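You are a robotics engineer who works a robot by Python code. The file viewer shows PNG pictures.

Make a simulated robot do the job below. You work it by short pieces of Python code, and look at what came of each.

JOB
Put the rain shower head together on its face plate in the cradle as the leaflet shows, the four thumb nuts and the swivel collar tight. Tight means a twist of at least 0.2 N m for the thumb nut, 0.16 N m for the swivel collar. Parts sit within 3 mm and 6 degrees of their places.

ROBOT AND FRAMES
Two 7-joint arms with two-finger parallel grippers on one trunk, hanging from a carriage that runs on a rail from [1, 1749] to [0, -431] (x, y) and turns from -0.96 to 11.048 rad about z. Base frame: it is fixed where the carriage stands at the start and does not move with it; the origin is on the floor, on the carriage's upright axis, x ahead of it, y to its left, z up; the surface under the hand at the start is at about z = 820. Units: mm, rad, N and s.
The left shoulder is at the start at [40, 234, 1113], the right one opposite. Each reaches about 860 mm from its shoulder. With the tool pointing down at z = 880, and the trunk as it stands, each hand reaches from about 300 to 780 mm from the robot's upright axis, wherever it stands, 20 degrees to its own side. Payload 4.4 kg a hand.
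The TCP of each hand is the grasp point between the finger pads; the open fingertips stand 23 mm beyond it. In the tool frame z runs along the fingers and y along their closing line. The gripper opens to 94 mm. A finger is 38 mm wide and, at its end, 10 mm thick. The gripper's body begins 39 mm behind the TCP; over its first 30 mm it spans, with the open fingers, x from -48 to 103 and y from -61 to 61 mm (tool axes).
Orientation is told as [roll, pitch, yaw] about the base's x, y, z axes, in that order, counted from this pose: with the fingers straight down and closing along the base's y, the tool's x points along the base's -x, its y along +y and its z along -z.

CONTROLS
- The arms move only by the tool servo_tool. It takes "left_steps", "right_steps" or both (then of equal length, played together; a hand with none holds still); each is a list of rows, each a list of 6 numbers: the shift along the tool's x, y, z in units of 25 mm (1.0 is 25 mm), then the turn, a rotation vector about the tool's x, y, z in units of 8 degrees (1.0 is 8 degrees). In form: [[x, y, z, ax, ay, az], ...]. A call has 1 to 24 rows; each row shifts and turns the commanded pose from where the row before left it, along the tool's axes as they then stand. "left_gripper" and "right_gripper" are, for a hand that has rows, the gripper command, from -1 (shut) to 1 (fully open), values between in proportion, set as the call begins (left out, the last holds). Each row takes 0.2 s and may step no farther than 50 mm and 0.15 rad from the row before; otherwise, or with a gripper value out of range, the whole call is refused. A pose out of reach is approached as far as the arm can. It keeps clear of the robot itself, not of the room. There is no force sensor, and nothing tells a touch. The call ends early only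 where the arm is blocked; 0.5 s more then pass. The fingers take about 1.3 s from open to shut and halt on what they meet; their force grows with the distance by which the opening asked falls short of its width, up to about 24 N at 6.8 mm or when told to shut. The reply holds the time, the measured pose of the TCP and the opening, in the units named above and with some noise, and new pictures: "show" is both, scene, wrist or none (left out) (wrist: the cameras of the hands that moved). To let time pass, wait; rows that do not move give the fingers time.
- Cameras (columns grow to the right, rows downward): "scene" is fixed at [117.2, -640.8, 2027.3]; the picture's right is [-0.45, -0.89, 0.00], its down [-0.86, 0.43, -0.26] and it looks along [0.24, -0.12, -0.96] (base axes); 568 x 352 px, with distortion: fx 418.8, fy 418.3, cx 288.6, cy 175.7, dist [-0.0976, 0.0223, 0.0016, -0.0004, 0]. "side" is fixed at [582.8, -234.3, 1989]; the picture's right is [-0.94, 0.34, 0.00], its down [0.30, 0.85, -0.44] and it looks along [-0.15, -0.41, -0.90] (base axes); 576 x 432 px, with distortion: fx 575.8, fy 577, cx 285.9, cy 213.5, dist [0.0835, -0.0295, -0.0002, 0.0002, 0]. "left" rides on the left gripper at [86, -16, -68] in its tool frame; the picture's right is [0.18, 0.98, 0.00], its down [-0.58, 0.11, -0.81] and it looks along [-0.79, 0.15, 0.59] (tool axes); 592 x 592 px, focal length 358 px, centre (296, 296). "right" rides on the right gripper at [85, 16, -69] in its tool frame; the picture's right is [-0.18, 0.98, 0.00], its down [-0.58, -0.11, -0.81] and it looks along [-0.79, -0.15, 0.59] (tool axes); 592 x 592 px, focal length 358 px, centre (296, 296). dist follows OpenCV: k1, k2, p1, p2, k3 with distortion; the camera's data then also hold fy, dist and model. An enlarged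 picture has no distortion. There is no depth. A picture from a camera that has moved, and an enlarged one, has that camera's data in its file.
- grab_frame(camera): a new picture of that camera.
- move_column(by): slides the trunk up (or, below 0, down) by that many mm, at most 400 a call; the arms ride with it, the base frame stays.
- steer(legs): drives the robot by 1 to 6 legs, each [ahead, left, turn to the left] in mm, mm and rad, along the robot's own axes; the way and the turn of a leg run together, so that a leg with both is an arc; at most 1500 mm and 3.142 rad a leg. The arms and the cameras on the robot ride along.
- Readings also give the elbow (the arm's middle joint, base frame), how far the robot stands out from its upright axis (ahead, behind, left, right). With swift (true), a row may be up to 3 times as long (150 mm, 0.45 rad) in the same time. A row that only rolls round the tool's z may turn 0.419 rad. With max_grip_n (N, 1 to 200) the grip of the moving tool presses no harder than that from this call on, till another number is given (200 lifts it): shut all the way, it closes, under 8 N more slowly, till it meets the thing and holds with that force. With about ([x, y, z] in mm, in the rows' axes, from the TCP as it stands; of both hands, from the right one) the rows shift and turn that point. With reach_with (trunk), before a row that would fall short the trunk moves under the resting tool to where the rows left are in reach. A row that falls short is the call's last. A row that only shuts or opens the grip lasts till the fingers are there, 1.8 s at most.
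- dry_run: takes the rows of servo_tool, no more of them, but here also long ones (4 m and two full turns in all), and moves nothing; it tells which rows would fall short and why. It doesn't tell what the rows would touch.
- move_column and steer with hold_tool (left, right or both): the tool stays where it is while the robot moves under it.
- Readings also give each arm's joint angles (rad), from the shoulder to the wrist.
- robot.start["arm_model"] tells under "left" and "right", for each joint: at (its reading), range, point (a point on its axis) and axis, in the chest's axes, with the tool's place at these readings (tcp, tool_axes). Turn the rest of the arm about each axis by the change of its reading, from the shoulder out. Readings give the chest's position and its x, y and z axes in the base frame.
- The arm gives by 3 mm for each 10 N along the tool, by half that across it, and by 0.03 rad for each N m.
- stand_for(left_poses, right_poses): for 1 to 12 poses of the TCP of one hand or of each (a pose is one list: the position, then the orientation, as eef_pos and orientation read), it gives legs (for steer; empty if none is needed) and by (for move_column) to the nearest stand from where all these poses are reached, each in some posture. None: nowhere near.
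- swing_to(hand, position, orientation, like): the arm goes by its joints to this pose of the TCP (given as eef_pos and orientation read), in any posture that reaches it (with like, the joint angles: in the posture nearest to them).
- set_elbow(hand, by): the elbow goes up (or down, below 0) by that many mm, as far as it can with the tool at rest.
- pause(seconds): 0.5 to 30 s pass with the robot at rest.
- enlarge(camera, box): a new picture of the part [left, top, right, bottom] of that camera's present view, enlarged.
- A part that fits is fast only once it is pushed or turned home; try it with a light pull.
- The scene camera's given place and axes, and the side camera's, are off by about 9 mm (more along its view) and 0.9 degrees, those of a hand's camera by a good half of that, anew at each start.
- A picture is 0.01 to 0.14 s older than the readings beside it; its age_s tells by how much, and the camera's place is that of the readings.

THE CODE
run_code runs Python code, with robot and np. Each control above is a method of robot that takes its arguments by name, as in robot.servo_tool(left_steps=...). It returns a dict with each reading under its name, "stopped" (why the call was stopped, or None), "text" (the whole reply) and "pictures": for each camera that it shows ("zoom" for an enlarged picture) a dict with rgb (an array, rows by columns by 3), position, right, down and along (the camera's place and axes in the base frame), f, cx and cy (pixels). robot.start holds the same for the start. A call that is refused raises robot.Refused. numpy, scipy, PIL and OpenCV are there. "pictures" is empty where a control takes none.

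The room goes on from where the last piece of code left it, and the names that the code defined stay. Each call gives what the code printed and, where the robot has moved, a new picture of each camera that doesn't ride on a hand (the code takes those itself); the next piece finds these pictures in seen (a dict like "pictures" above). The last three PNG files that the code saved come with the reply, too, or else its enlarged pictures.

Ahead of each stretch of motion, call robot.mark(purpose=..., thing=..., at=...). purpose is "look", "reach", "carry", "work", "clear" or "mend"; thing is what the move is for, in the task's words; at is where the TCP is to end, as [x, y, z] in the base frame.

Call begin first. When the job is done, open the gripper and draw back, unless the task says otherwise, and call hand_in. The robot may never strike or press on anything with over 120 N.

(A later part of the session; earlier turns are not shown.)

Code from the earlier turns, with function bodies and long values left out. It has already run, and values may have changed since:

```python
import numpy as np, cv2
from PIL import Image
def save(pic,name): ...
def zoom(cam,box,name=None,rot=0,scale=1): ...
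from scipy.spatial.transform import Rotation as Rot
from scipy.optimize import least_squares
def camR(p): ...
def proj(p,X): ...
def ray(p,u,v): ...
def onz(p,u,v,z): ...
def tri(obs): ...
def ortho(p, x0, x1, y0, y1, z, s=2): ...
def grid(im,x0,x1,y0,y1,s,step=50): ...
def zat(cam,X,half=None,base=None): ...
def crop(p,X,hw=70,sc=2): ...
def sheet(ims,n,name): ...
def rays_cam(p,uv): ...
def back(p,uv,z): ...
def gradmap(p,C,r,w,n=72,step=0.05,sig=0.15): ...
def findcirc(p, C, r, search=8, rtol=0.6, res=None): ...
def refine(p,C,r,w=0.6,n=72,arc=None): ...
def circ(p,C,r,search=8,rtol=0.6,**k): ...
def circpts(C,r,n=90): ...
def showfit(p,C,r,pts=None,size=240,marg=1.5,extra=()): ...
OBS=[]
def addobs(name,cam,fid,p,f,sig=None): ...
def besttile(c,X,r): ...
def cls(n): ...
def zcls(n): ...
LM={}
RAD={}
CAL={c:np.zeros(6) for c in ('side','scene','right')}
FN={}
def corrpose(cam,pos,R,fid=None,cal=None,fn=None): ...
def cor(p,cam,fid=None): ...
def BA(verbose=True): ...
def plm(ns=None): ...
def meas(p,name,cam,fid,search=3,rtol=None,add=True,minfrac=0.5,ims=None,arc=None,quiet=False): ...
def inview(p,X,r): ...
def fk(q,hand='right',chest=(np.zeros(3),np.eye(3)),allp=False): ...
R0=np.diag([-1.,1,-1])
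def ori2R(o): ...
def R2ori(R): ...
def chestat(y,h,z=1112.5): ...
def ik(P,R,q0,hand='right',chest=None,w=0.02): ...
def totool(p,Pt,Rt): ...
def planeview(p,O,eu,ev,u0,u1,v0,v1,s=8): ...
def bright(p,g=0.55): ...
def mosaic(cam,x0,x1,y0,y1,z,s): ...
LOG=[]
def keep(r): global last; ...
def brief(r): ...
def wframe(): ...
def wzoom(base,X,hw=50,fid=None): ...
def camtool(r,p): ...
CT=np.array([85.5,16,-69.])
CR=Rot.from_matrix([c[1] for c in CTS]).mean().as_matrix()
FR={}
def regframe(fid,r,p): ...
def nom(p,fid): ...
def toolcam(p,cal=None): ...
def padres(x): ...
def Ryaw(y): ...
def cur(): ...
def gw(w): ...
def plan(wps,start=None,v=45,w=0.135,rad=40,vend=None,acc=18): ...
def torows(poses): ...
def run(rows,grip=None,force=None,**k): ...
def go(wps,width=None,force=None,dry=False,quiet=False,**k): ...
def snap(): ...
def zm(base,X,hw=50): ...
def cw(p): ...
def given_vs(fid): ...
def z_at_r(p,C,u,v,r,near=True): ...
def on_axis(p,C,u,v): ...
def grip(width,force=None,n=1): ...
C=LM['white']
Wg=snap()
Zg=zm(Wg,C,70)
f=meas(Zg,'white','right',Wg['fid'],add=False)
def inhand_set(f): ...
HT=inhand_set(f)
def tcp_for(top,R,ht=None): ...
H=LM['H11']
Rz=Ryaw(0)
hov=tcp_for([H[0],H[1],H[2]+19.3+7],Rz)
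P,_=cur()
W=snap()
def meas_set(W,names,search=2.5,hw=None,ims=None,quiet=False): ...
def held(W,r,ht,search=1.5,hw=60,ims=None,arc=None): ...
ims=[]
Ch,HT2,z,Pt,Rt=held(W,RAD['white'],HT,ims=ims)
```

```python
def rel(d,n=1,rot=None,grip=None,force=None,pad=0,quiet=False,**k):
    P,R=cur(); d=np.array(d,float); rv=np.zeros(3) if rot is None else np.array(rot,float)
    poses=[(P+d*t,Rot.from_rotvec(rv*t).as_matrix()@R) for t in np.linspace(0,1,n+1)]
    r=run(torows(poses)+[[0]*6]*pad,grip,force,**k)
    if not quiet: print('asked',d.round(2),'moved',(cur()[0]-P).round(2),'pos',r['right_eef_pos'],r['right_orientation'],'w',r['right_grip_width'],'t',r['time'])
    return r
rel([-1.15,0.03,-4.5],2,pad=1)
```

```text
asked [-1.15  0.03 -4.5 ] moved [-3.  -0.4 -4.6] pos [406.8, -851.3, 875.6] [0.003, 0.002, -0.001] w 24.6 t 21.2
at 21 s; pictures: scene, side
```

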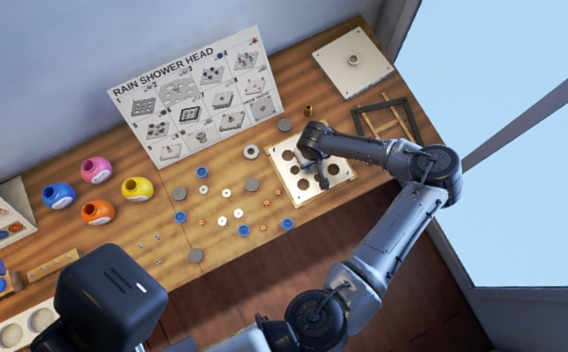

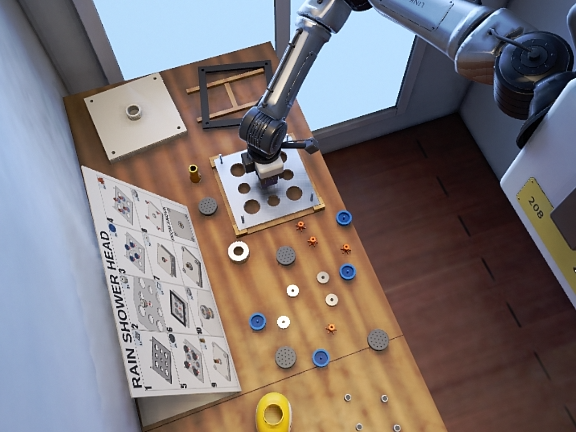

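```python
for l in LOG[2:]:
    ch=(np.array(l['chest position']),np.array(l['chest axes']).T)
    P,R=fk(np.array(l['right_joint angles']),'right',ch)
    print(l['time'],l['right_eef_pos'],l['right_orientation'],l['chest position'],l['robot x, y, heading'],l['right_joint angles'],l['right_elbow'],(P-l['right_eef_pos']).round(1), l['left_eef_pos'])
r=keep(robot.pause(seconds=0.5)); brief(r)
```

```text
12.3 [357.3, -804.5, 1150.5] [-0.002, -0.001, 0.0] [0.1, -414.9, 1274.6] [-2.6, -418.3, 0.001] [1.702, 1.461, -1.581, 2.271, 1.658, -1.653, 0.813] [111.9, -1020.8, 1282.1] [-0.5  0.3  0.9] [447.8, -13.8, 1119.1]
15.0 [518.1, -621.9, 915.1] [0.0, -0.001, 0.0] [-0.7, -414.9, 1275.9] [-2.6, -418.3, 0.001] [1.302, 0.698, -1.752, 1.663, 1.319, -1.244, 1.025] [333.7, -869.4, 1191.5] [0.  0.6 0.1] [447.9, -14.0, 1119.1]
16.2 [518.2, -622.5, 859.9] [0.0, -0.002, 0.0] [0.1, -414.8, 1274.0] [-2.6, -418.3, 0.001] [1.23, 0.656, -1.791, 1.564, 1.278, -1.152, 1.002] [336.4, -853.7, 1161.3] [ 0.8 -0.2 -0.2] [447.9, -13.8, 1119.3]
17.8 [518.1, -623.2, 859.5] [0.0, -0.002, 0.0] [-0.0, -414.8, 1274.0] [-2.6, -418.3, 0.001] [1.229, 0.656, -1.791, 1.566, 1.276, -1.152, 1.002] [337.8, -850.6, 1161.9] [ 0.   0.9 -0.2] [447.8, -13.9, 1119.1]
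20.5 [409.8, -850.9, 880.2] [0.003, 0.002, -0.001] [-0.0, -414.8, 1274.3] [-2.6, -418.3, 0.001] [1.232, 1.251, -1.847, 1.817, 1.297, -1.028, 0.654] [174.2, -993.7, 1219.9] [-1.3  0.4 -0.7] [447.9, -13.9, 1119.2]
21.2 [406.8, -851.3, 875.6] [0.003, 0.002, -0.001] [-0.1, -414.8, 1274.3] [-2.6, -418.3, 0.001] [1.225, 1.25, -1.848, 1.813, 1.292, -1.019, 0.656] [175.3, -997.5, 1214.4] [0.8 0.  0.7] [447.7, -13.9, 1119.0]
t 21.7 stop None pos [407.0, -851.2, 875.7] ori [0.003, 0.002, -0.001] w 24.6 q [1.225, 1.25, -1.848, 1.813, 1.292, -1.019, 0.656] elb [175.3, -997.5, 1214.4]
at 22 s; pictures: scene, side
```

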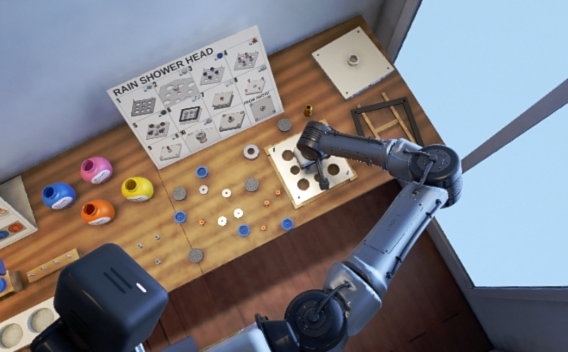

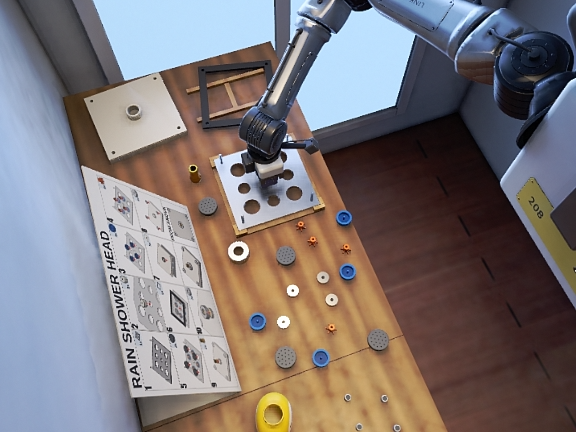

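```python
W=snap(); ims=[]
meas_set(W,['H00','H10','H12'],ims=ims,search=3)
s=BA(False); print(FN[W['fid']]); plm(['H11'])
Ch,HT2,z,Pt,Rt=held(W,RAD['white'],HT,ims=ims)
print('offset hole - part',(LM['H11']-Ch).round(2))
for f in FR: print(f,FN.get(f,np.zeros(6))[:3].round(2),given_vs(f))
```

```text
H00 right 5 d [-1.25  0.65] dr -0.13 frac 0.93
H10 right 5 d [-1.64  0.63] dr -0.09 frac 0.96
H12 right 5 d [-1.61 -0.24] dr -0.1 frac 1.0
[ 0.6061 -0.1382  0.6353 -0.0001 -0.0002  0.0002]
H11 [ 409.07 -850.88  838.39] 10.4
held [ 408.5  -851.34  860.42] in tool [-0.9  -0.06 15.94] dr 0.05 frac 0.97
offset hole - part [  0.57   0.46 -22.03]
0 [-0.24  0.03 -0.06] (array([0.46, 0.2 , 0.03]), array([-0.0009,  0.001 ,  0.0002]))
1 [-0.18  0.03  0.17] (array([ 2.55, -0.53,  0.35]), array([ 0.0012, -0.0009, -0.0006]))
2 [ 0.22  0.16 -0.65] (array([0.65, 1.16, 0.65]), array([ 0.0014, -0.0018,  0.0001]))
3 [0. 0. 0.] (array([ 1.67, -0.  ,  1.53]), array([ 0.0003, -0.0003,  0.0017]))
4 [-0.45 -0.07  0.01] (array([1.19, 1.01, 2.03]), array([-0.0008, -0.002 , -0.0012]))
5 [ 0.61 -0.14  0.64] (array([-0.04,  0.14,  0.35]), array([ 0.    , -0.0029,  0.0002]))
at 22 s; pictures: 143_zoom.png, 144_zoom.png, 145_zoom.png
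```

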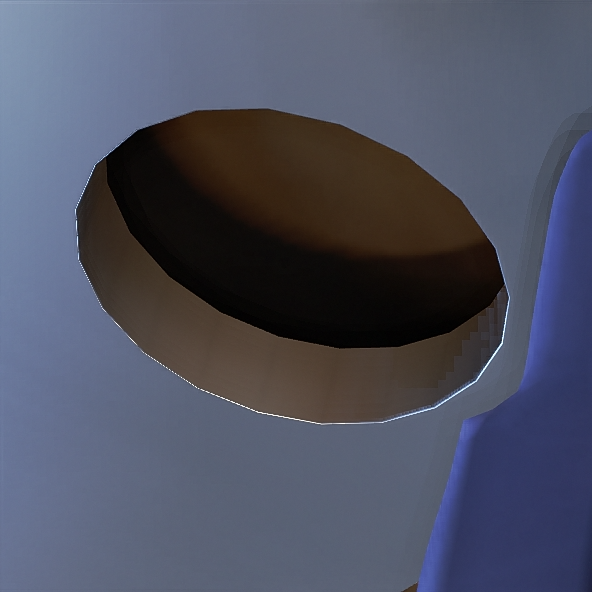

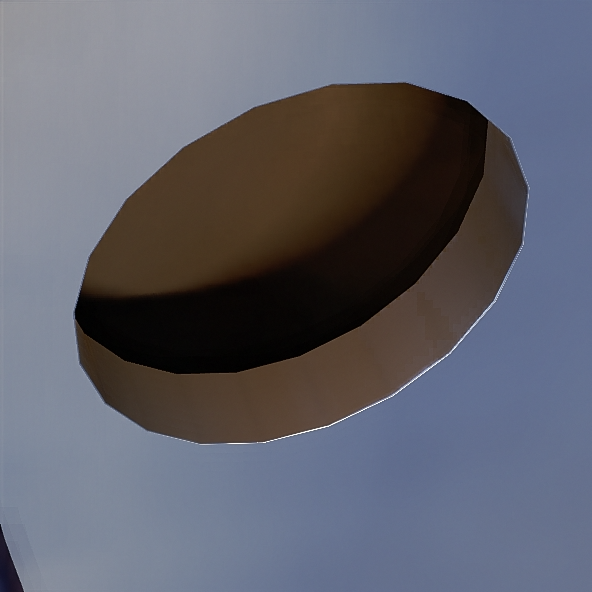

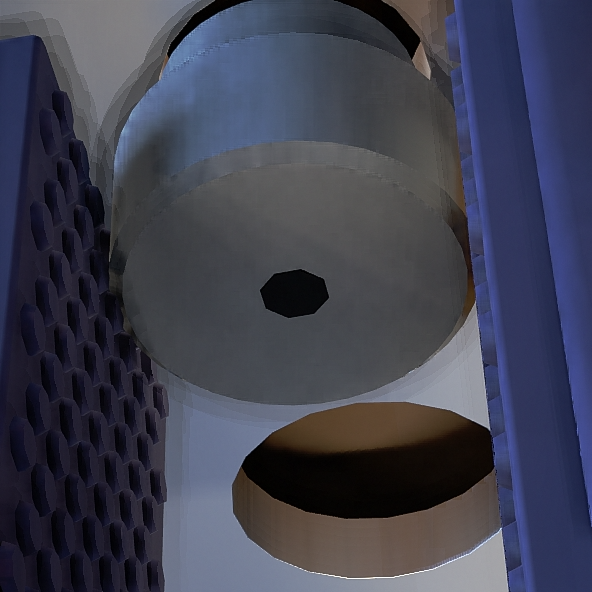

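```python
p=cw(z); print('stem r',on_axis(p,Ch,162,80),on_axis(p,Ch,420,66))
def locate(W,sig=(0.8,0.0012)):
    fid=W['fid']; ob=[o for o in OBS if o['cam']=='right' and o['fid']==fid]
    def res(e):
        out=[]
        for o in ob:
            pos,R=corrpose('right',o['pos'],o['R'],fid,fn={fid:e}); v=LM[o['name']]-pos
            out+=list(np.cross(v,R@o['d'])/o['sig'])+[(np.linalg.norm(v)*o['rho']-RAD[cls(o['name'])])/max(o['sig'],0.06)]
        return np.r_[out,e[:3]/sig[0],e[3:]/sig[1]]
    s=least_squares(res,np.zeros(6),x_scale=[1,1,1,.002,.002,.002],loss='soft_l1',f_scale=2); FN[fid]=s.x
    print('frame',fid,'n',len(ob),'corr',s.x[:3].round(2),s.x[3:].round(4),'maxres',np.abs(s.fun).max().round(1))
def lookat(names,r=None,ht=None,target=None,search=3,save_to='a.png',hw=60):
    W=snap(); ims=[]; meas_set(W,names,ims=ims,search=search,quiet=True); locate(W); out=None
    if r is not None:
        Ch,ht2,z,Pt,Rt=held(W,r,ht,ims=ims,hw=hw)
        if target is not None: out=np.array(target)-Ch; print('target - part',out.round(2))
        sheet([W['rgb'],z['rgb']],2,save_to)
    else: save(W,save_to)
    sheet(ims,6,'fits.png')
    return W,out
P,R=cur()
run(torows([(P,R),(P+[0.5,0.4,-1.0],R),(P+[0.5,0.4,-3],R),(P+[0.5,0.4,-5.5],R)])); brief(last)
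W,d=lookat(['H00','H10','H12'],RAD['white'],HT,LM['H11']+[0,0,11.4])
```

```text
stem r (np.float64(838.2), np.float64(9.64)) (np.float64(838.12), np.float64(10.23))
t 22.6 stop None pos [409.5, -850.6, 869.7] ori [0.001, 0.003, -0.003] w 24.6 q [1.213, 1.236, -1.848, 1.798, 1.288, -1.011, 0.66] elb [176.3, -993.3, 1212.7]
frame 6 n 3 corr [-0.63  0.12  0.8 ] [-0.0002  0.0003  0.001 ] maxres 1.0
held [ 409.69 -850.37  854.54] in tool [-0.88  0.02 15.94] dr 0.05 frac 0.97
target - part [-0.62 -0.51 -4.75]
at 23 s; pictures: scene, side, a.png, fits.png
```

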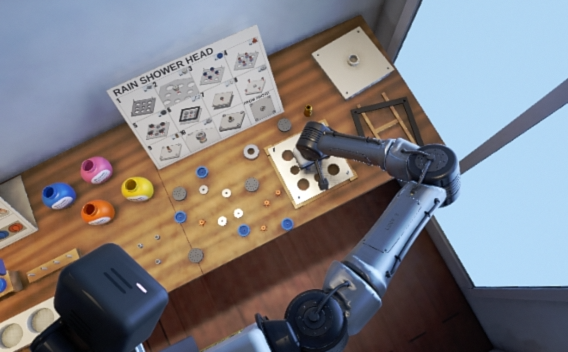

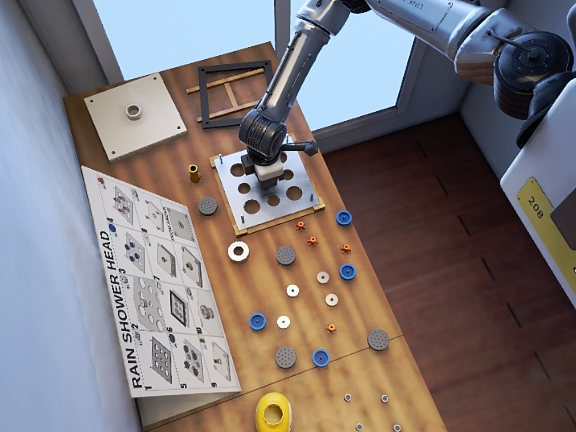

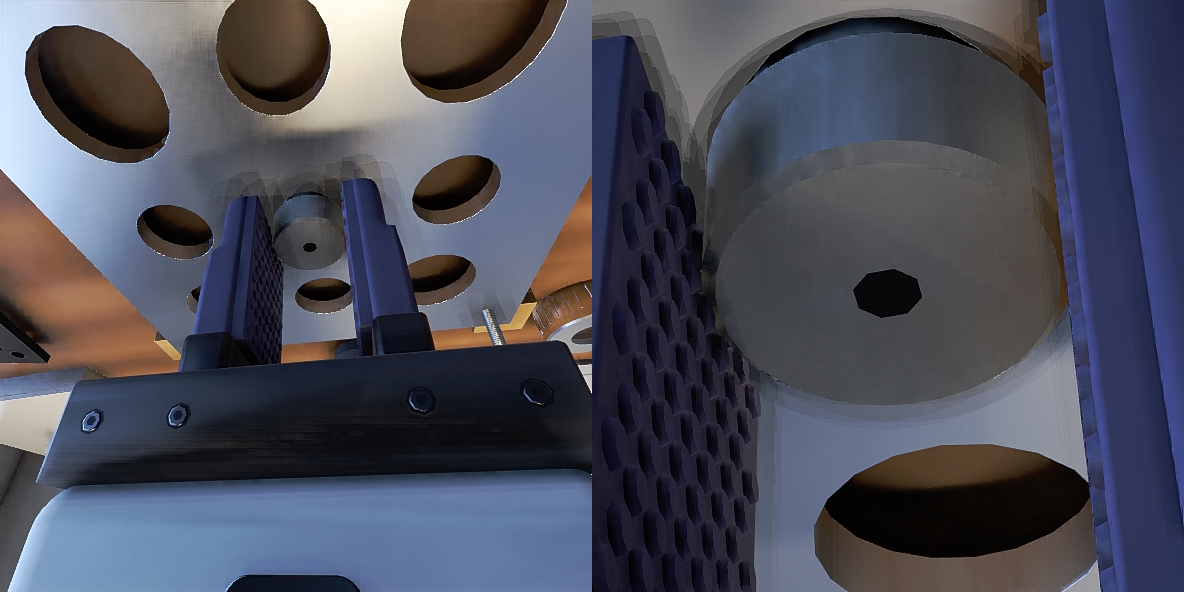

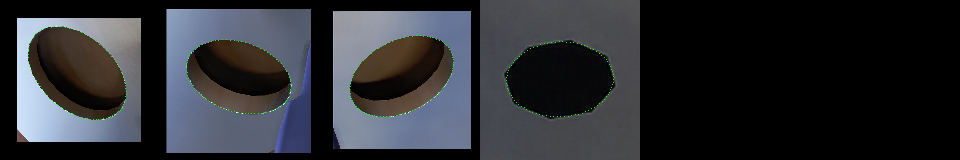

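```python
rel([-0.4,-0.3,-7.0],3,pad=1)
W,d=lookat(['H00','H10','H12'],RAD['white'],HT,LM['H11']+[0,0,11.4])
```

```text
asked [-0.4 -0.3 -7. ] moved [-2.2  0.1 -2.5] pos [407.3, -850.5, 867.2] [0.001, 0.0, -0.003] w 24.6 t 23.5
frame 7 n 3 corr [ 1.46  0.16 -0.83] [0.0001 0.0001 0.0007] maxres 1.8
held [ 409.65 -850.39  850.42] in tool [-0.88 -0.13 15.94] dr 0.05 frac 0.99
target - part [-0.58 -0.49 -0.63]
at 24 s; pictures: scene, side, a.png, fits.png
```

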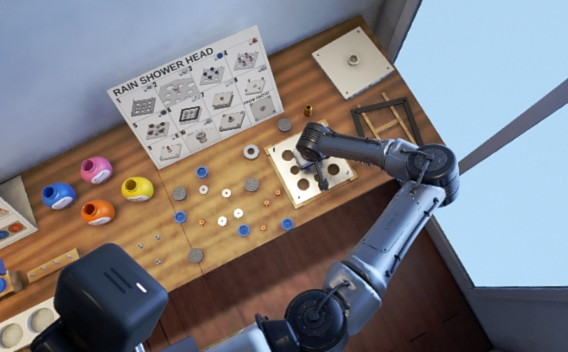

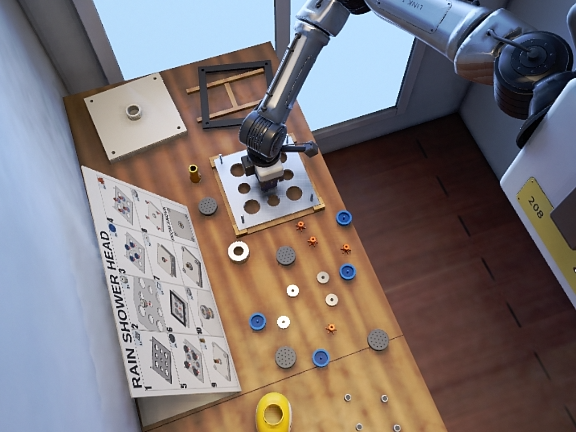

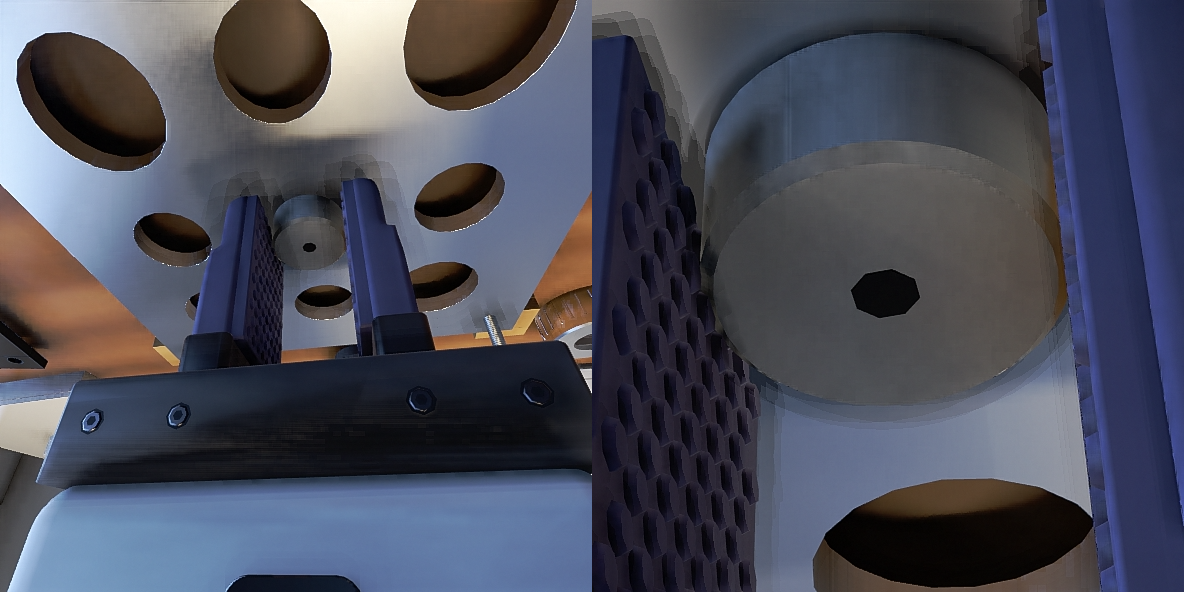

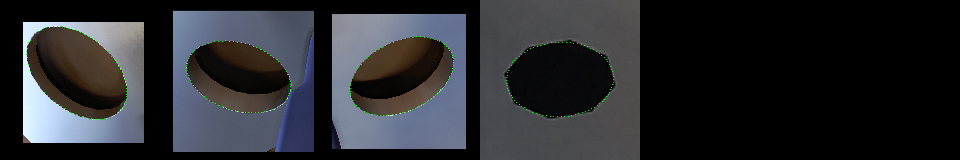

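```python
def overlay(p,circs,sc=1.5):
    im=cv2.resize(bright(p,0.7)['rgb'],None,fx=sc,fy=sc,interpolation=cv2.INTER_CUBIC)
    for k,(C,r) in enumerate(circs):
        col=[(0,255,0),(255,0,0),(255,0,255),(255,255,0),(0,255,255)][k%5]
        for u,v in proj(p,circpts(C,r,120))*sc-.5:
            if 0<=u<im.shape[1]-1 and 0<=v<im.shape[0]-1: im[int(round(v)),int(round(u))]=col
    return im
z=zm(W,[409.6,-850.4,845],55); Ch=np.array([409.65,-850.39,850.42])
up=np.array([0,0,1.])
a=overlay(cw(z),[(Ch,12.2),(Ch-0.8*up,13),(Ch-11.4*up,13),(Ch-12*up,13)])
Cg=f['C'] if isinstance(f,dict) else np.array([519.03,-623.18,843.56])
b=overlay(cw(Zg),[(Cg,12.2),(Cg-0.8*up,13),(Cg-11.4*up,13),(Cg-19.3*up,10)])
sheet([a,b],2,'a.png')
zs=zat('side',Ch); save(zs,'b.png')
```

```text
at 24 s; pictures: a.png, b.png
```

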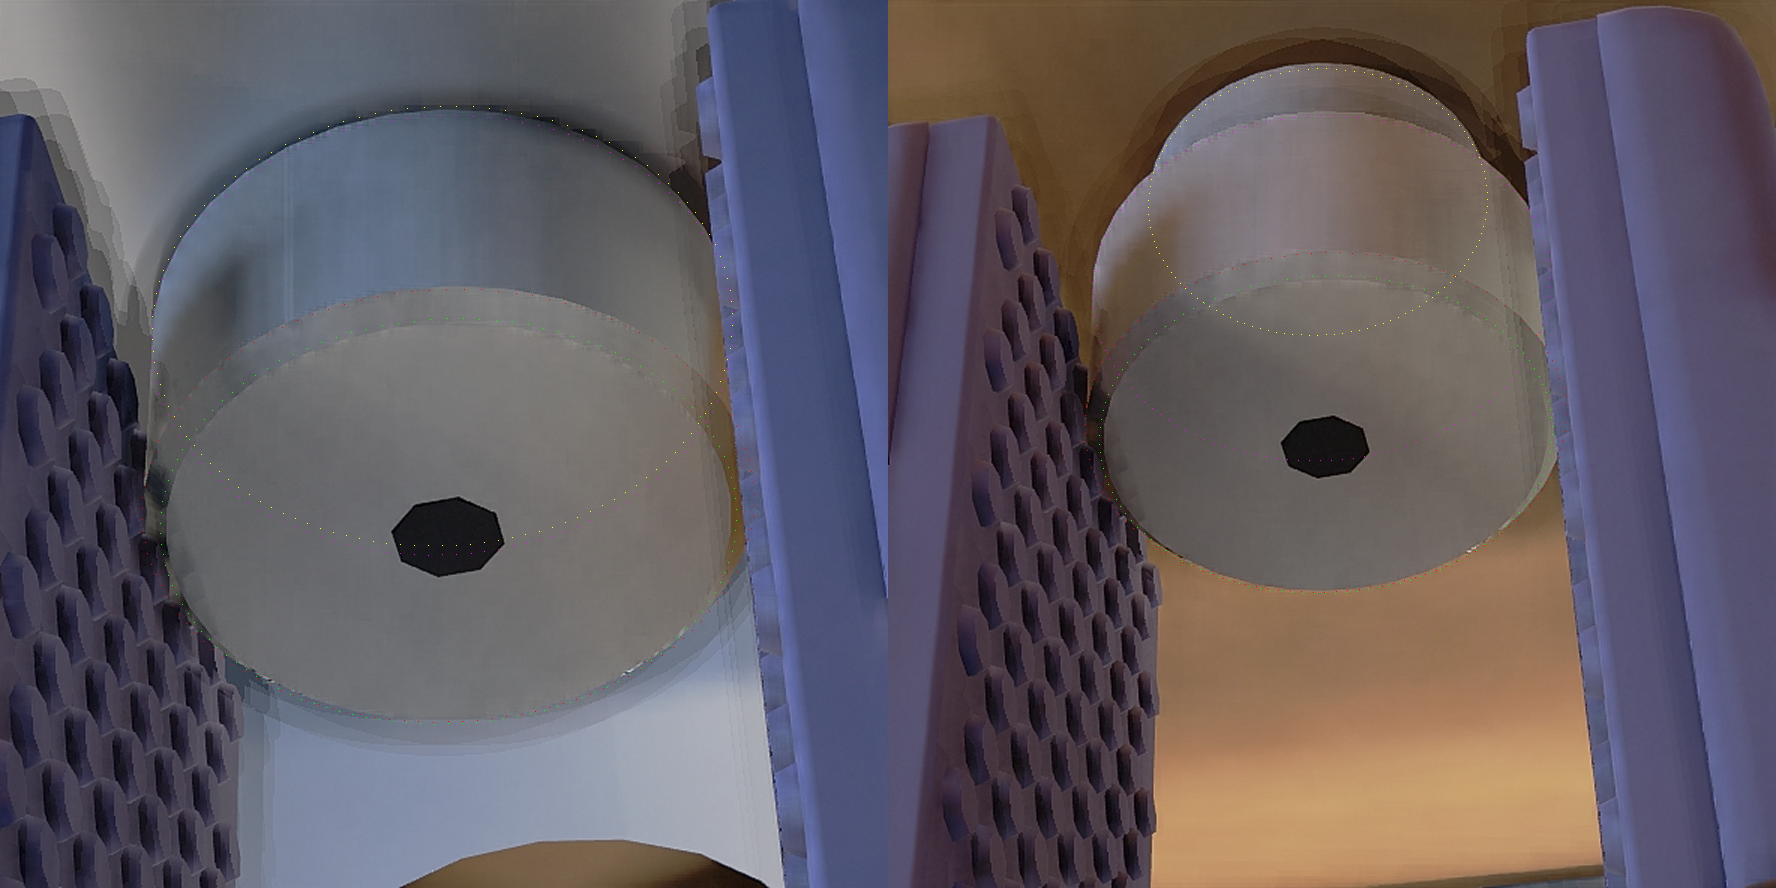

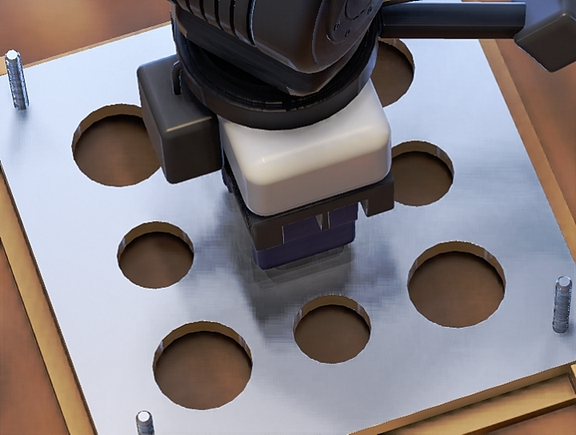

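```python
rel([0,0,-4.0],2,pad=1,grip=-1,force=24)
W,d=lookat(['H00','H10','H12'],RAD['white'],HT,LM['H11']+[0,0,11.5])
```

```text
asked [ 0.  0. -4.] moved [ 0.  -0.1  0. ] pos [407.3, -850.6, 867.2] [0.004, 0.001, -0.001] w 24.6 t 24.2
frame 8 n 3 corr [ 1.46  0.23 -0.93] [-0.0002 -0.0004 -0.0001] maxres 1.8
held [ 409.67 -850.46  850.37] in tool [-0.9  -0.13 15.94] dr 0.05 frac 0.96
target - part [-0.6  -0.42 -0.48]
at 24 s; pictures: scene, side, a.png, fits.png
```

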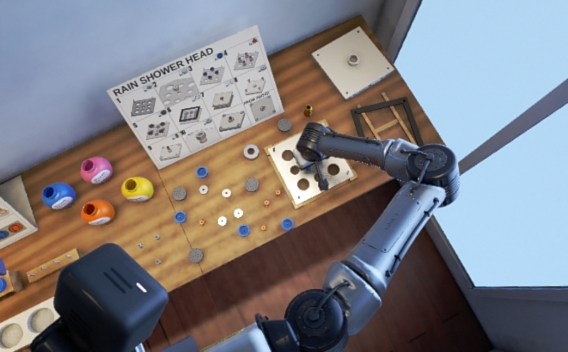

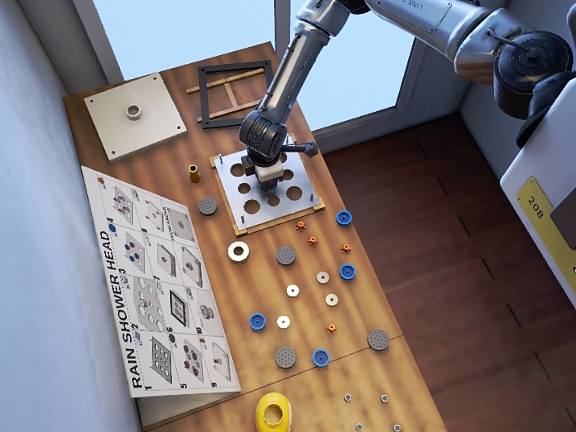

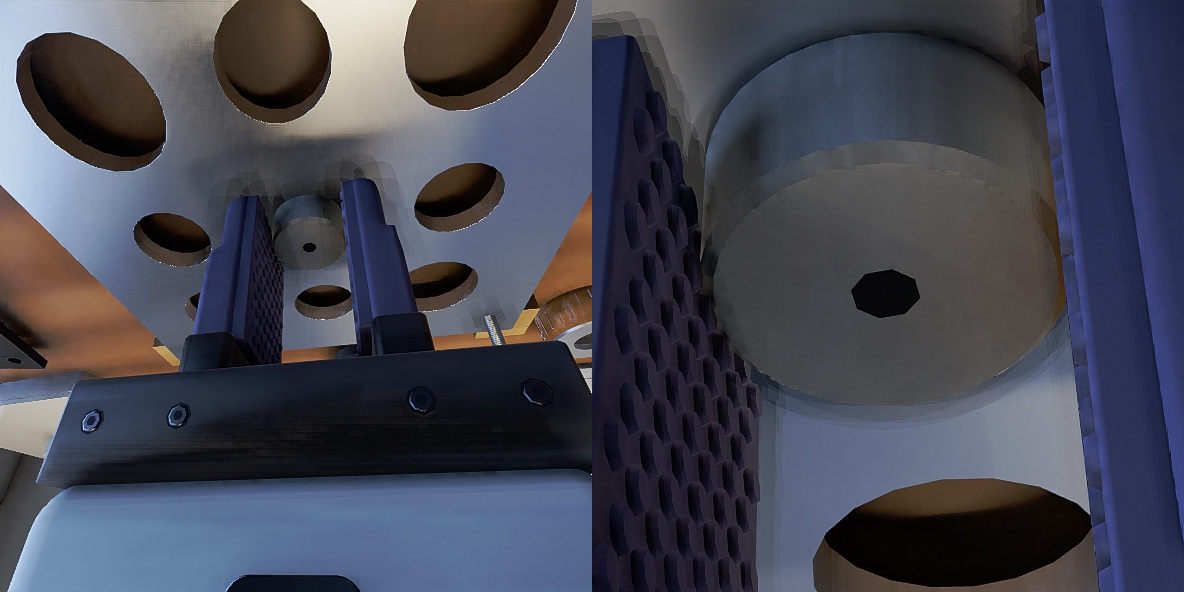

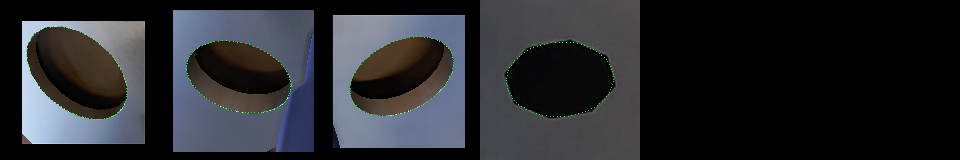

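```python
rel([0,0,4.0],1,pad=1)
W,d=lookat(['H00','H10','H12'],RAD['white'],HT,LM['H11']+[0,0,11.5])
import os; os.remove('a.png'); os.remove('fits.png'); save(dict(rgb=W['rgb'][::4,::4]),'a.png')
```

```text
asked [0. 0. 4.] moved [0.1 0.  0. ] pos [407.4, -850.6, 867.2] [0.004, 0.003, -0.001] w 24.6 t 24.7
frame 9 n 3 corr [ 1.4   0.25 -0.92] [-0.0005 -0.0006 -0.0001] maxres 1.8
held [ 409.7  -850.47  850.39] in tool [-0.9  -0.13 15.94] dr 0.05 frac 0.96
target - part [-0.63 -0.41 -0.5 ]
at 25 s; pictures: scene, side, a.png
```

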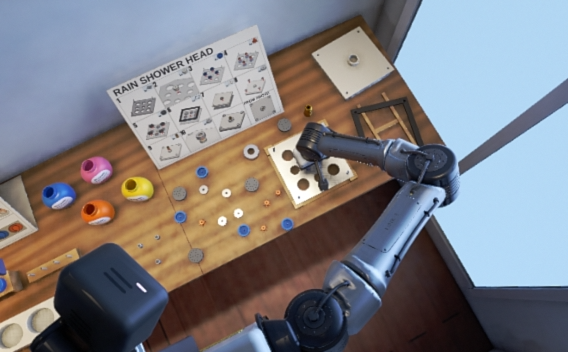

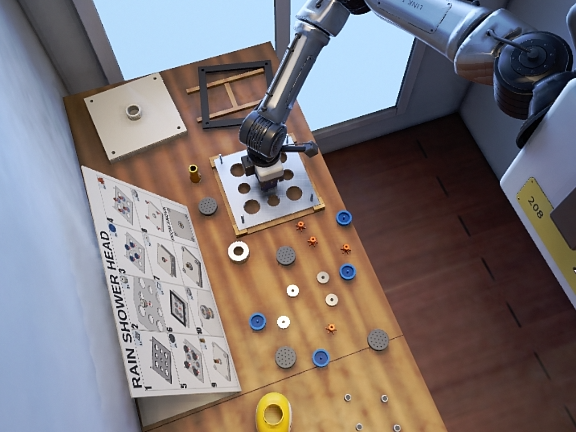

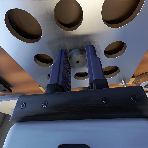

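```python
def toolpose(W):
    q=cw(W); Rt=camR(q)@(CR@Rot.from_rotvec(CAL['right'][3:]).as_matrix()).T
    return q['position']-Rt@(CT+CR@CAL['right'][:3]),Rt
Pt,Rt=toolpose(W)
CMD=[Pt+[-0.4,-0.3,-2.9],Rot.from_euler('xyz',[0.002,0.002,-0.002]).as_matrix()@R0]
def integ(rows):
    P,R=CMD
    for r in rows:
        r=np.array(r); P=P+R@r[:3]*25; R=R@Rot.from_rotvec(r[3:]*np.radians(8)).as_matrix()
    CMD[:]=[P,R]
def blend(P,R,a,b=None):
    b=a if b is None else b
    CMD[0]=CMD[0]+a*(P-CMD[0]); CMD[1]=Rot.from_rotvec(b*Rot.from_matrix(R@CMD[1].T).as_rotvec()).as_matrix()@CMD[1]
def run(rows,grip=None,force=None,**k):
    for i in range(0,len(rows),24):
        a=dict(right_steps=rows[i:i+24],**k)
        if grip is not None and i==0: a['right_gripper']=grip
        if force is not None and i==0: a['max_grip_n']=force
        r=keep(robot.servo_tool(**a)); integ(rows[i:i+24])
        if r['stopped']: print('STOPPED',r['stopped']); CMD[:]=cur(); raise RuntimeError(r['text'])
    return r
def go(wps,width=None,force=None,wait=False,free=0.3,dry=False,**k):
    rows=([[0.]*6] if wait else [])+torows(plan(wps,start=tuple(CMD),**k))
    if dry: print(len(rows),robot.dry_run(right_steps=rows[:24])['text']); return
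    r=run(rows,None if width is None else gw(width),force)
    print(len(rows),'rows; err',(cur()[0]-CMD[0]).round(1),Rot.from_matrix(cur()[1]@CMD[1].T).as_rotvec().round(3),'t',r['time'],'w',r['right_grip_width'],'q',r['right_joint angles'])
    if free: blend(*cur(),free)
    return r
def steps(ds,grip=None,force=None,pad=0):
    P,R=CMD; poses=[(P,R)]+[(P+np.array(d,float),R) for d in ds]
    r=run(torows(poses)+[[0.]*6]*pad,grip,force); print('steps: meas-cmd',(cur()[0]-CMD[0]).round(1),'w',r['right_grip_width'],'t',r['time']); return r
def fl(v): return [round(float(x),1) for x in v]
def retire(n):
    OLD[n]=LM[n].copy()
OLD={}
def reach(thing,P,R,width,zt=935,rel_width=None,**k):
    # let go, rise, cross and come down in one flowing move
    P=np.array(P,float); P0,Ra=CMD
    robot.mark(purpose='clear',thing=reach.prev,at=fl([P0[0],P0[1],P0[2]+30]))
    grip(rel_width or width)
    robot.mark(purpose='reach',thing=thing,at=fl(P)); reach.prev=thing
    return go([([P0[0],P0[1],zt],Ra),([P[0],P[1],zt],R),(P,R)],width=width if rel_width else None,vend=5,**k)
reach.prev='white centre nozzle'
C=LM['b1']
reach('blue cup',[C[0],C[1],C[2]+17],Ryaw(0),47)
W=snap(); ims=[]; meas_set(W,['b1'],ims=ims); locate(W); print(toolpose(W)[0]-CMD[0]); save(W,'a.png')
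```

```text
grip 47.5 [409.4, -852.1, 863.4] 25.7
13 rows; err [-1.9  1.5 -0.6] [ 0.004  0.003 -0.001] t 28.8 w 47.5 q [1.22, 0.494, -1.777, 1.485, 1.278, -1.185, 1.08]
b1 right 10 d [0.86 0.16] dr -0.12 frac 0.97
frame 10 n 1 corr [-1.25 -0.09  0.39] [-0.      0.0001 -0.    ] maxres 1.6
[-2.5976  0.9347 -0.0504]
at 29 s; pictures: scene, side, a.png
```

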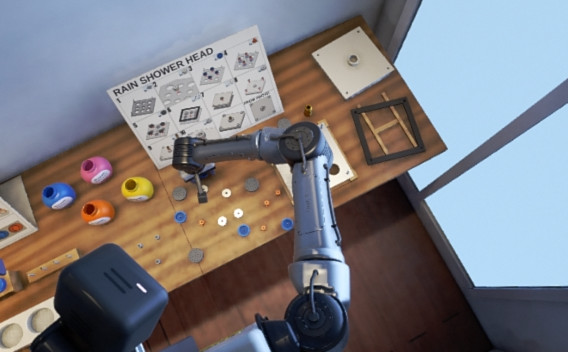

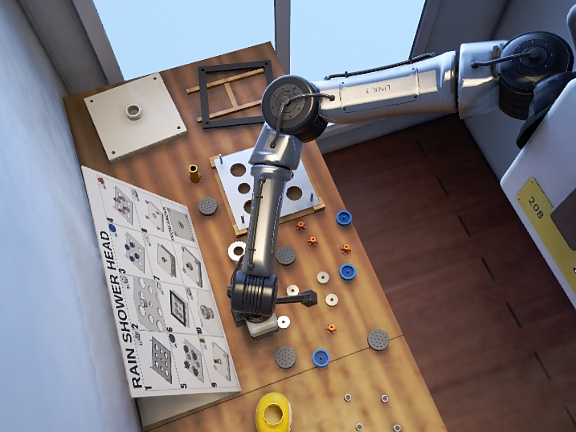

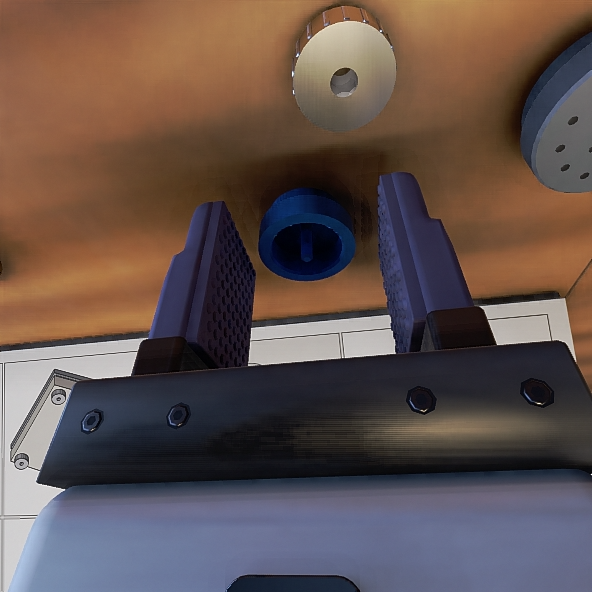

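```python
def held(W,r,ht,search=2.5,hw=60,ims=None,arc=None,byscale=False):
    Pt,Rt=toolpose(W); X=Pt+Rt@ht; z=zm(W,X,hw); q=cw(z)
    ft=circ(q,X,r,search=search,rtol=max(.15,.03*r),w=min(.6,.4*r),arc=arc)
    if ims is not None: ims.append(showfit(q,ft['C'],ft['r'],size=160))
    C=ft['C']; Cs=q['position']+(C-q['position'])*r/ft['r']
    print('held',C.round(2),'in tool',(Rt.T@(C-Pt)).round(2),'by scale',(Rt.T@(Cs-Pt)).round(2),'dr',round(ft['r']-r,3),'frac',round(ft['frac'],2))
    if byscale: C=Cs
    return C,Rt.T@(C-Pt),z,Pt,Rt
def take(name,others,force=15,hw=60,search=3):
    global HT
    grip(None,force); W=snap(); ims=[]
    if others: meas_set(W,others,ims=ims,quiet=True,search=3.5)
    z=zm(W,LM[name],hw); q=cw(z); r=RAD[cls(name)]
    if others: locate(W)
    Pt,Rt=toolpose(W); Ch,HT,z,Pt,Rt=held(W,r,Rt.T@(LM[name]-Pt),search=search,hw=hw,ims=ims)
    print('shift on the table',(Ch-LM[name]).round(2)); retire(name)
    blend(Pt,Rt,0.5,0.3); sheet(ims,6,'fits.png'); save(z,'g.png'); return W
def carry(thing,top,hover,R,zt=935,**k):
    P=np.array(top)-R@HT; robot.mark(purpose='carry',thing=thing,at=fl(P)); P0,Ra=CMD
    return go([([P0[0],P0[1],zt],Ra),([P[0],P[1],zt],R),(P+[0,0,hover],R)],vend=4,**k)
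take('b1',['n1'])
carry('blue cup',LM['H21']+[0,0,9.2],7.5+4,Ryaw(0))
W,d=lookat(['H10','H12','H01'],RAD['b'],HT,LM['H21']+[0,0,9.2])
```

```text
grip 32.5 [527.6, -551.6, 857.9] 30.1
frame 11 n 1 corr [-0.57  0.23 -0.41] [0.     0.0001 0.    ] maxres 0.7
held [ 529.93 -551.41  840.22] in tool [-2.92 -0.11 17.25] by scale [-2.73 -0.08 17.07] dr 0.036 frac 0.81
shift on the table [0.31 0.67 0.  ]
12 rows; err [-0.3 -1.  -0.7] [-0.003  0.002 -0.001] t 33.0 w 32.5 q [1.248, 1.15, -1.822, 1.662, 1.365, -1.049, 0.583]
H01 no fit
frame 12 n 2 corr [-0.54 -0.6   0.7 ] [-0.0004  0.0001  0.0004] maxres 0.9
held [ 460.05 -852.58  859.04] in tool [-2.92 -0.13 17.25] by scale [-2.75 -0.11 17.09] dr 0.033 frac 0.79
target - part [  0.91   1.69 -11.45]
at 33 s; pictures: scene, side, g.png, a.png, fits.png
```

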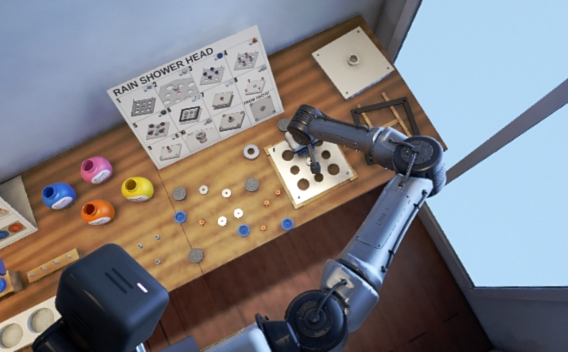

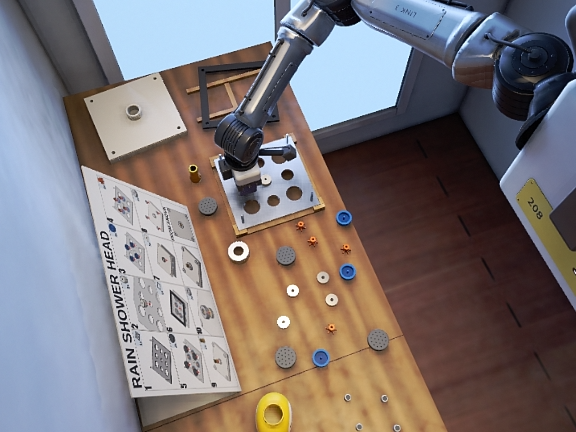

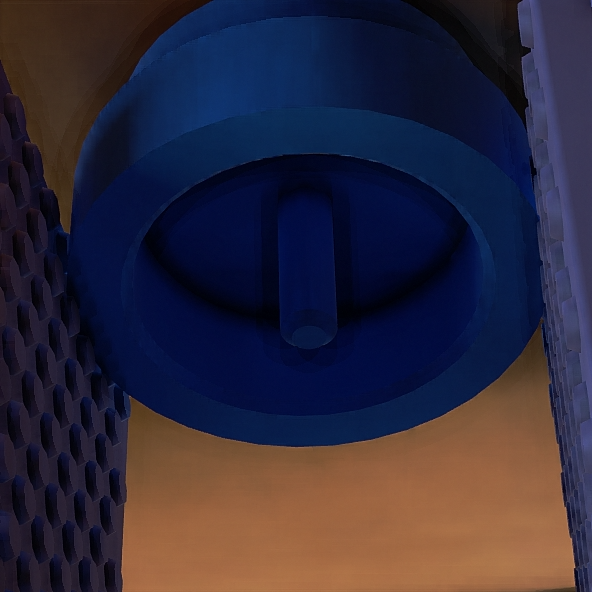

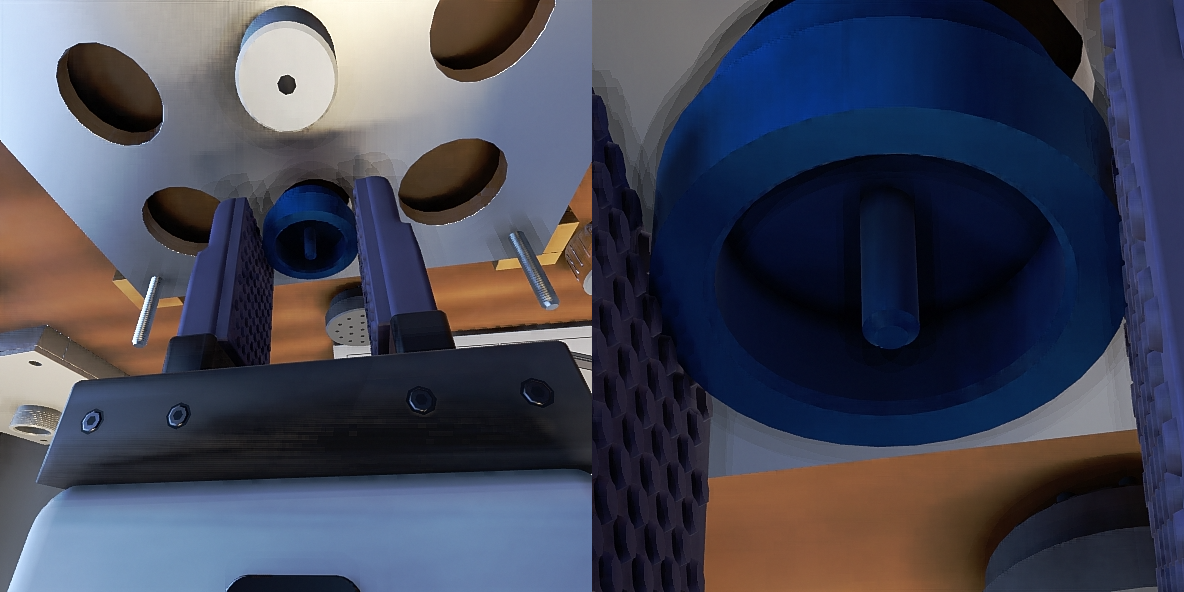

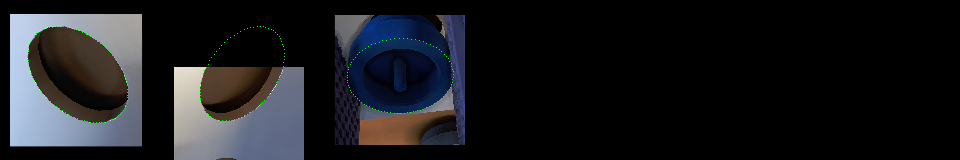

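```python
meas_set(W,['H22']); locate(W)
X=LM['H11']+[0,0,11.5]
z1=cw(zm(W,X)); f1=circ(z1,X,2.26,search=2,rtol=.2); z2=cor(zat('side',X),'side'); f2=circ(z2,X,2.26,search=2,rtol=.2)
def tri2(*pf):
    return tri([(p,*proj(p,f['C'])) for p,f in pf])
Xw,e=tri2((z1,f1),(z2,f2)); print('white seat',Xw-LM['H11'],e)
Ch,_,z,Pt,Rt=held(W,RAD['b'],HT); d=LM['H21']+[0,0,9.2]-Ch; print(d)
def insert(d,over=1.8,n=3):
    # sideways first, then down
    dz=d[2]-over
    ds=[[d[0],d[1],-0.5],[d[0],d[1],-1.5]]+[[d[0],d[1],-1.5+(dz+1.5)*(i+1)/n] for i in range(n)]
    return steps(ds,pad=1)
insert(d)
W,d=lookat(['H10','H12','H22'],RAD['b'],HT,LM['H21']+[0,0,9.2])
```

```text
H22 right 12 d [ 0.04 -0.02] dr 0.01 frac 0.97
frame 12 n 3 corr [-0.54 -0.58  0.7 ] [-0.0005  0.0001  0.0005] maxres 0.9
white seat [ 0.5446  0.415  11.9252] [np.float64(0.004500045953894684), np.float64(0.00450004595379515)]
held [ 460.04 -852.57  859.03] in tool [-2.92 -0.14 17.25] by scale [-2.75 -0.11 17.09] dr 0.032 frac 0.78
[  0.9205   1.6773 -11.442 ]
steps: meas-cmd [ 1.5 -0.5  6.4] w 33.1 t 34.3
frame 13 n 3 corr [-0.94 -0.24  0.03] [ 0.0001  0.0001 -0.0001] maxres 1.2
held [ 464.51 -850.59  852.06] in tool [-5.09 -0.41 17.25] by scale [ 0.22  0.3  12.24] dr 1.034 frac 0.38
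target - part [-3.55 -0.3  -4.47]
at 34 s; pictures: scene, side, a.png, fits.png
```

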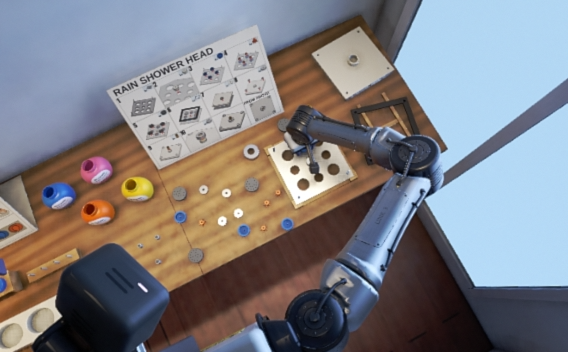

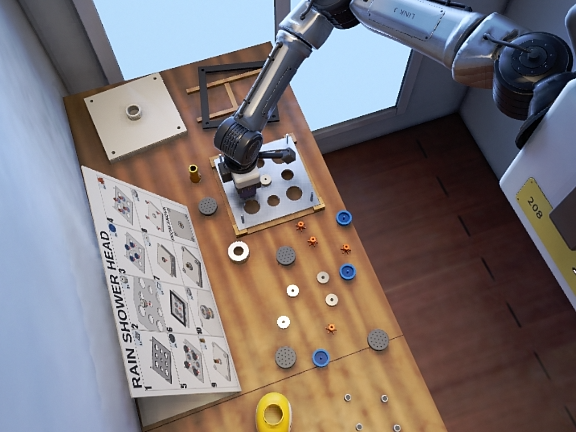

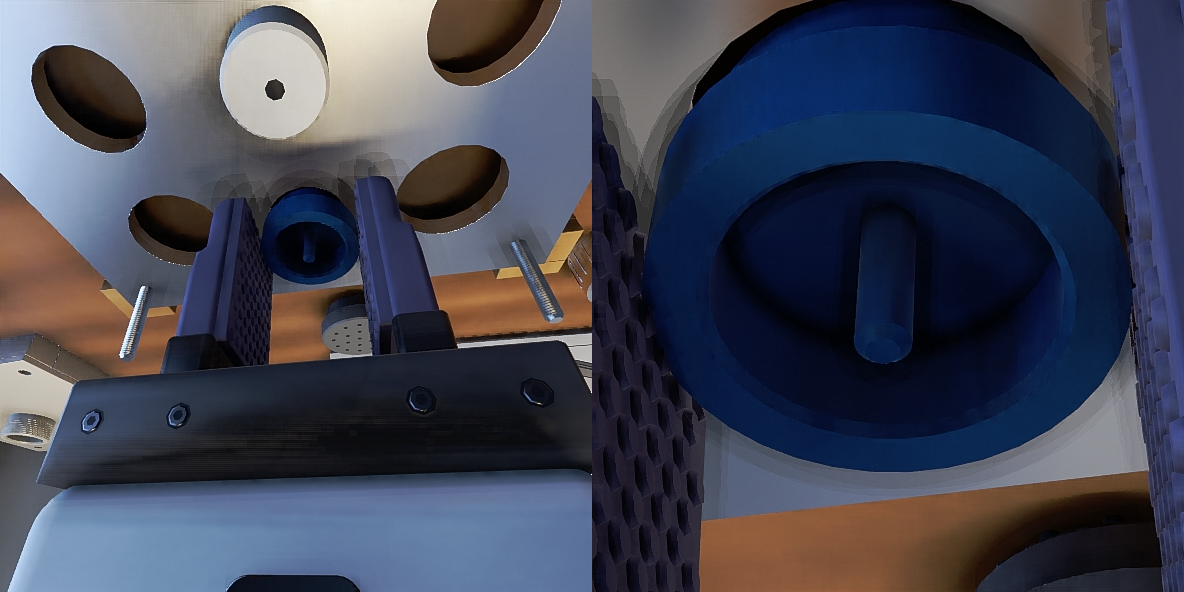

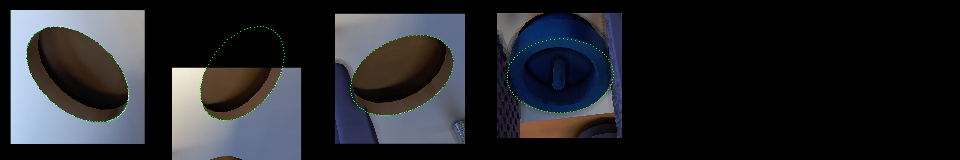

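```python
def basis(n):
    n=n/np.linalg.norm(n); a=np.array([1.,0,0])-n*n[0]; a/=np.linalg.norm(a); return np.stack([a,np.cross(n,a),n],1)
def inframe(p,O,B):
    q=dict(p); R=B.T@camR(p); q.update(position=B.T@(p['position']-O),right=R[:,0],down=R[:,1],along=R[:,2]); return q
def fit3d(p,C,n,circs,ws=(1.2,0.7,0.4,0.3),free_n=True):
    # circs: (height along the axis, radius, arc or None)
    C=np.array(C,float); n=np.array(n,float)
    for w in ws:
        B=basis(n); q=inframe(p,C,B); data=[]
        for h,r,arc in circs:
            a,rr,g,ok,uv=gradmap(q,np.array([0,0,h]),r,min(w,0.5*r),96,sig=0.08); j=g.argmax(1); ok&=(j>0)&(j<len(rr)-1)&(g.max(1)>8)
            if arc is not None: ok&=arc(a)
            data.append(uv[np.arange(96),j][ok])
        def res(x):
            q=inframe(p,x[:3],basis(np.array([x[3],x[4],1.]))); out=[]
            for (h,r,_),uv in zip(circs,data):
                if len(uv): out.append(np.linalg.norm(back(q,uv,h)[:,:2],axis=1)-r)
            out.append((x[3:]-n0[:2]/n0[2])*(0.2 if free_n else 1e3))
            return np.concatenate(out)
        n0=n.copy(); s=least_squares(res,np.r_[C,n[:2]/n[2]],loss='cauchy',f_scale=0.08,x_scale=[1,1,1,.05,.05]); C=s.x[:3]; n=np.r_[s.x[3:],1]; n/=np.linalg.norm(n)
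    return C,n,(np.abs(s.fun)<0.12).mean()
def over3d(p,C,n,circs,sc=1.5):
    return overlay(inframe(p,C,basis(n)),[(np.array([0,0,h]),r) for h,r,_ in circs],sc)
Pt,Rt=toolpose(W); z=cw(zm(W,Pt+Rt@HT,65))
near=lambda a: np.cos(a)<-0.3
BC=[(0,16.97,None),(-9,16.97,near)]
best=[]
for t in (0,-0.08,-0.16):
    C,n,fr=fit3d(z,Pt+Rt@(HT+[0,0,-1.5]),[t,0,1],BC,ws=(2,1.2,.7,.4,.3)); print(C-LM['H21'],n,fr,Rt.T@(C-Pt)); best.append((fr,C,n))
fr,C,n=max(best,key=lambda b:b[0]); Image.fromarray(over3d(z,C,n,BC+[(4,1.1,None),(-16.5,14,None)])).save('a.png'); print(Pt-CMD[0],R2ori(Rt))
```

```text
[ 0.2898  0.3617 16.0971] [-0.0654 -0.0453  0.9968] 0.9044117647058824 [-1.8265 -0.35   14.8273]
[ 0.2839  0.3634 16.1033] [-0.0654 -0.0451  0.9968] 0.9044117647058824 [-1.8205 -0.3483 14.8211]
[ 0.2912  0.3657 16.0969] [-0.0653 -0.045   0.9968] 0.9044117647058824 [-1.8279 -0.346  14.8274]
[ 0.599  -0.7383  6.4401] [-0.0019  0.0021 -0.0011]
at 34 s; pictures: a.png
```

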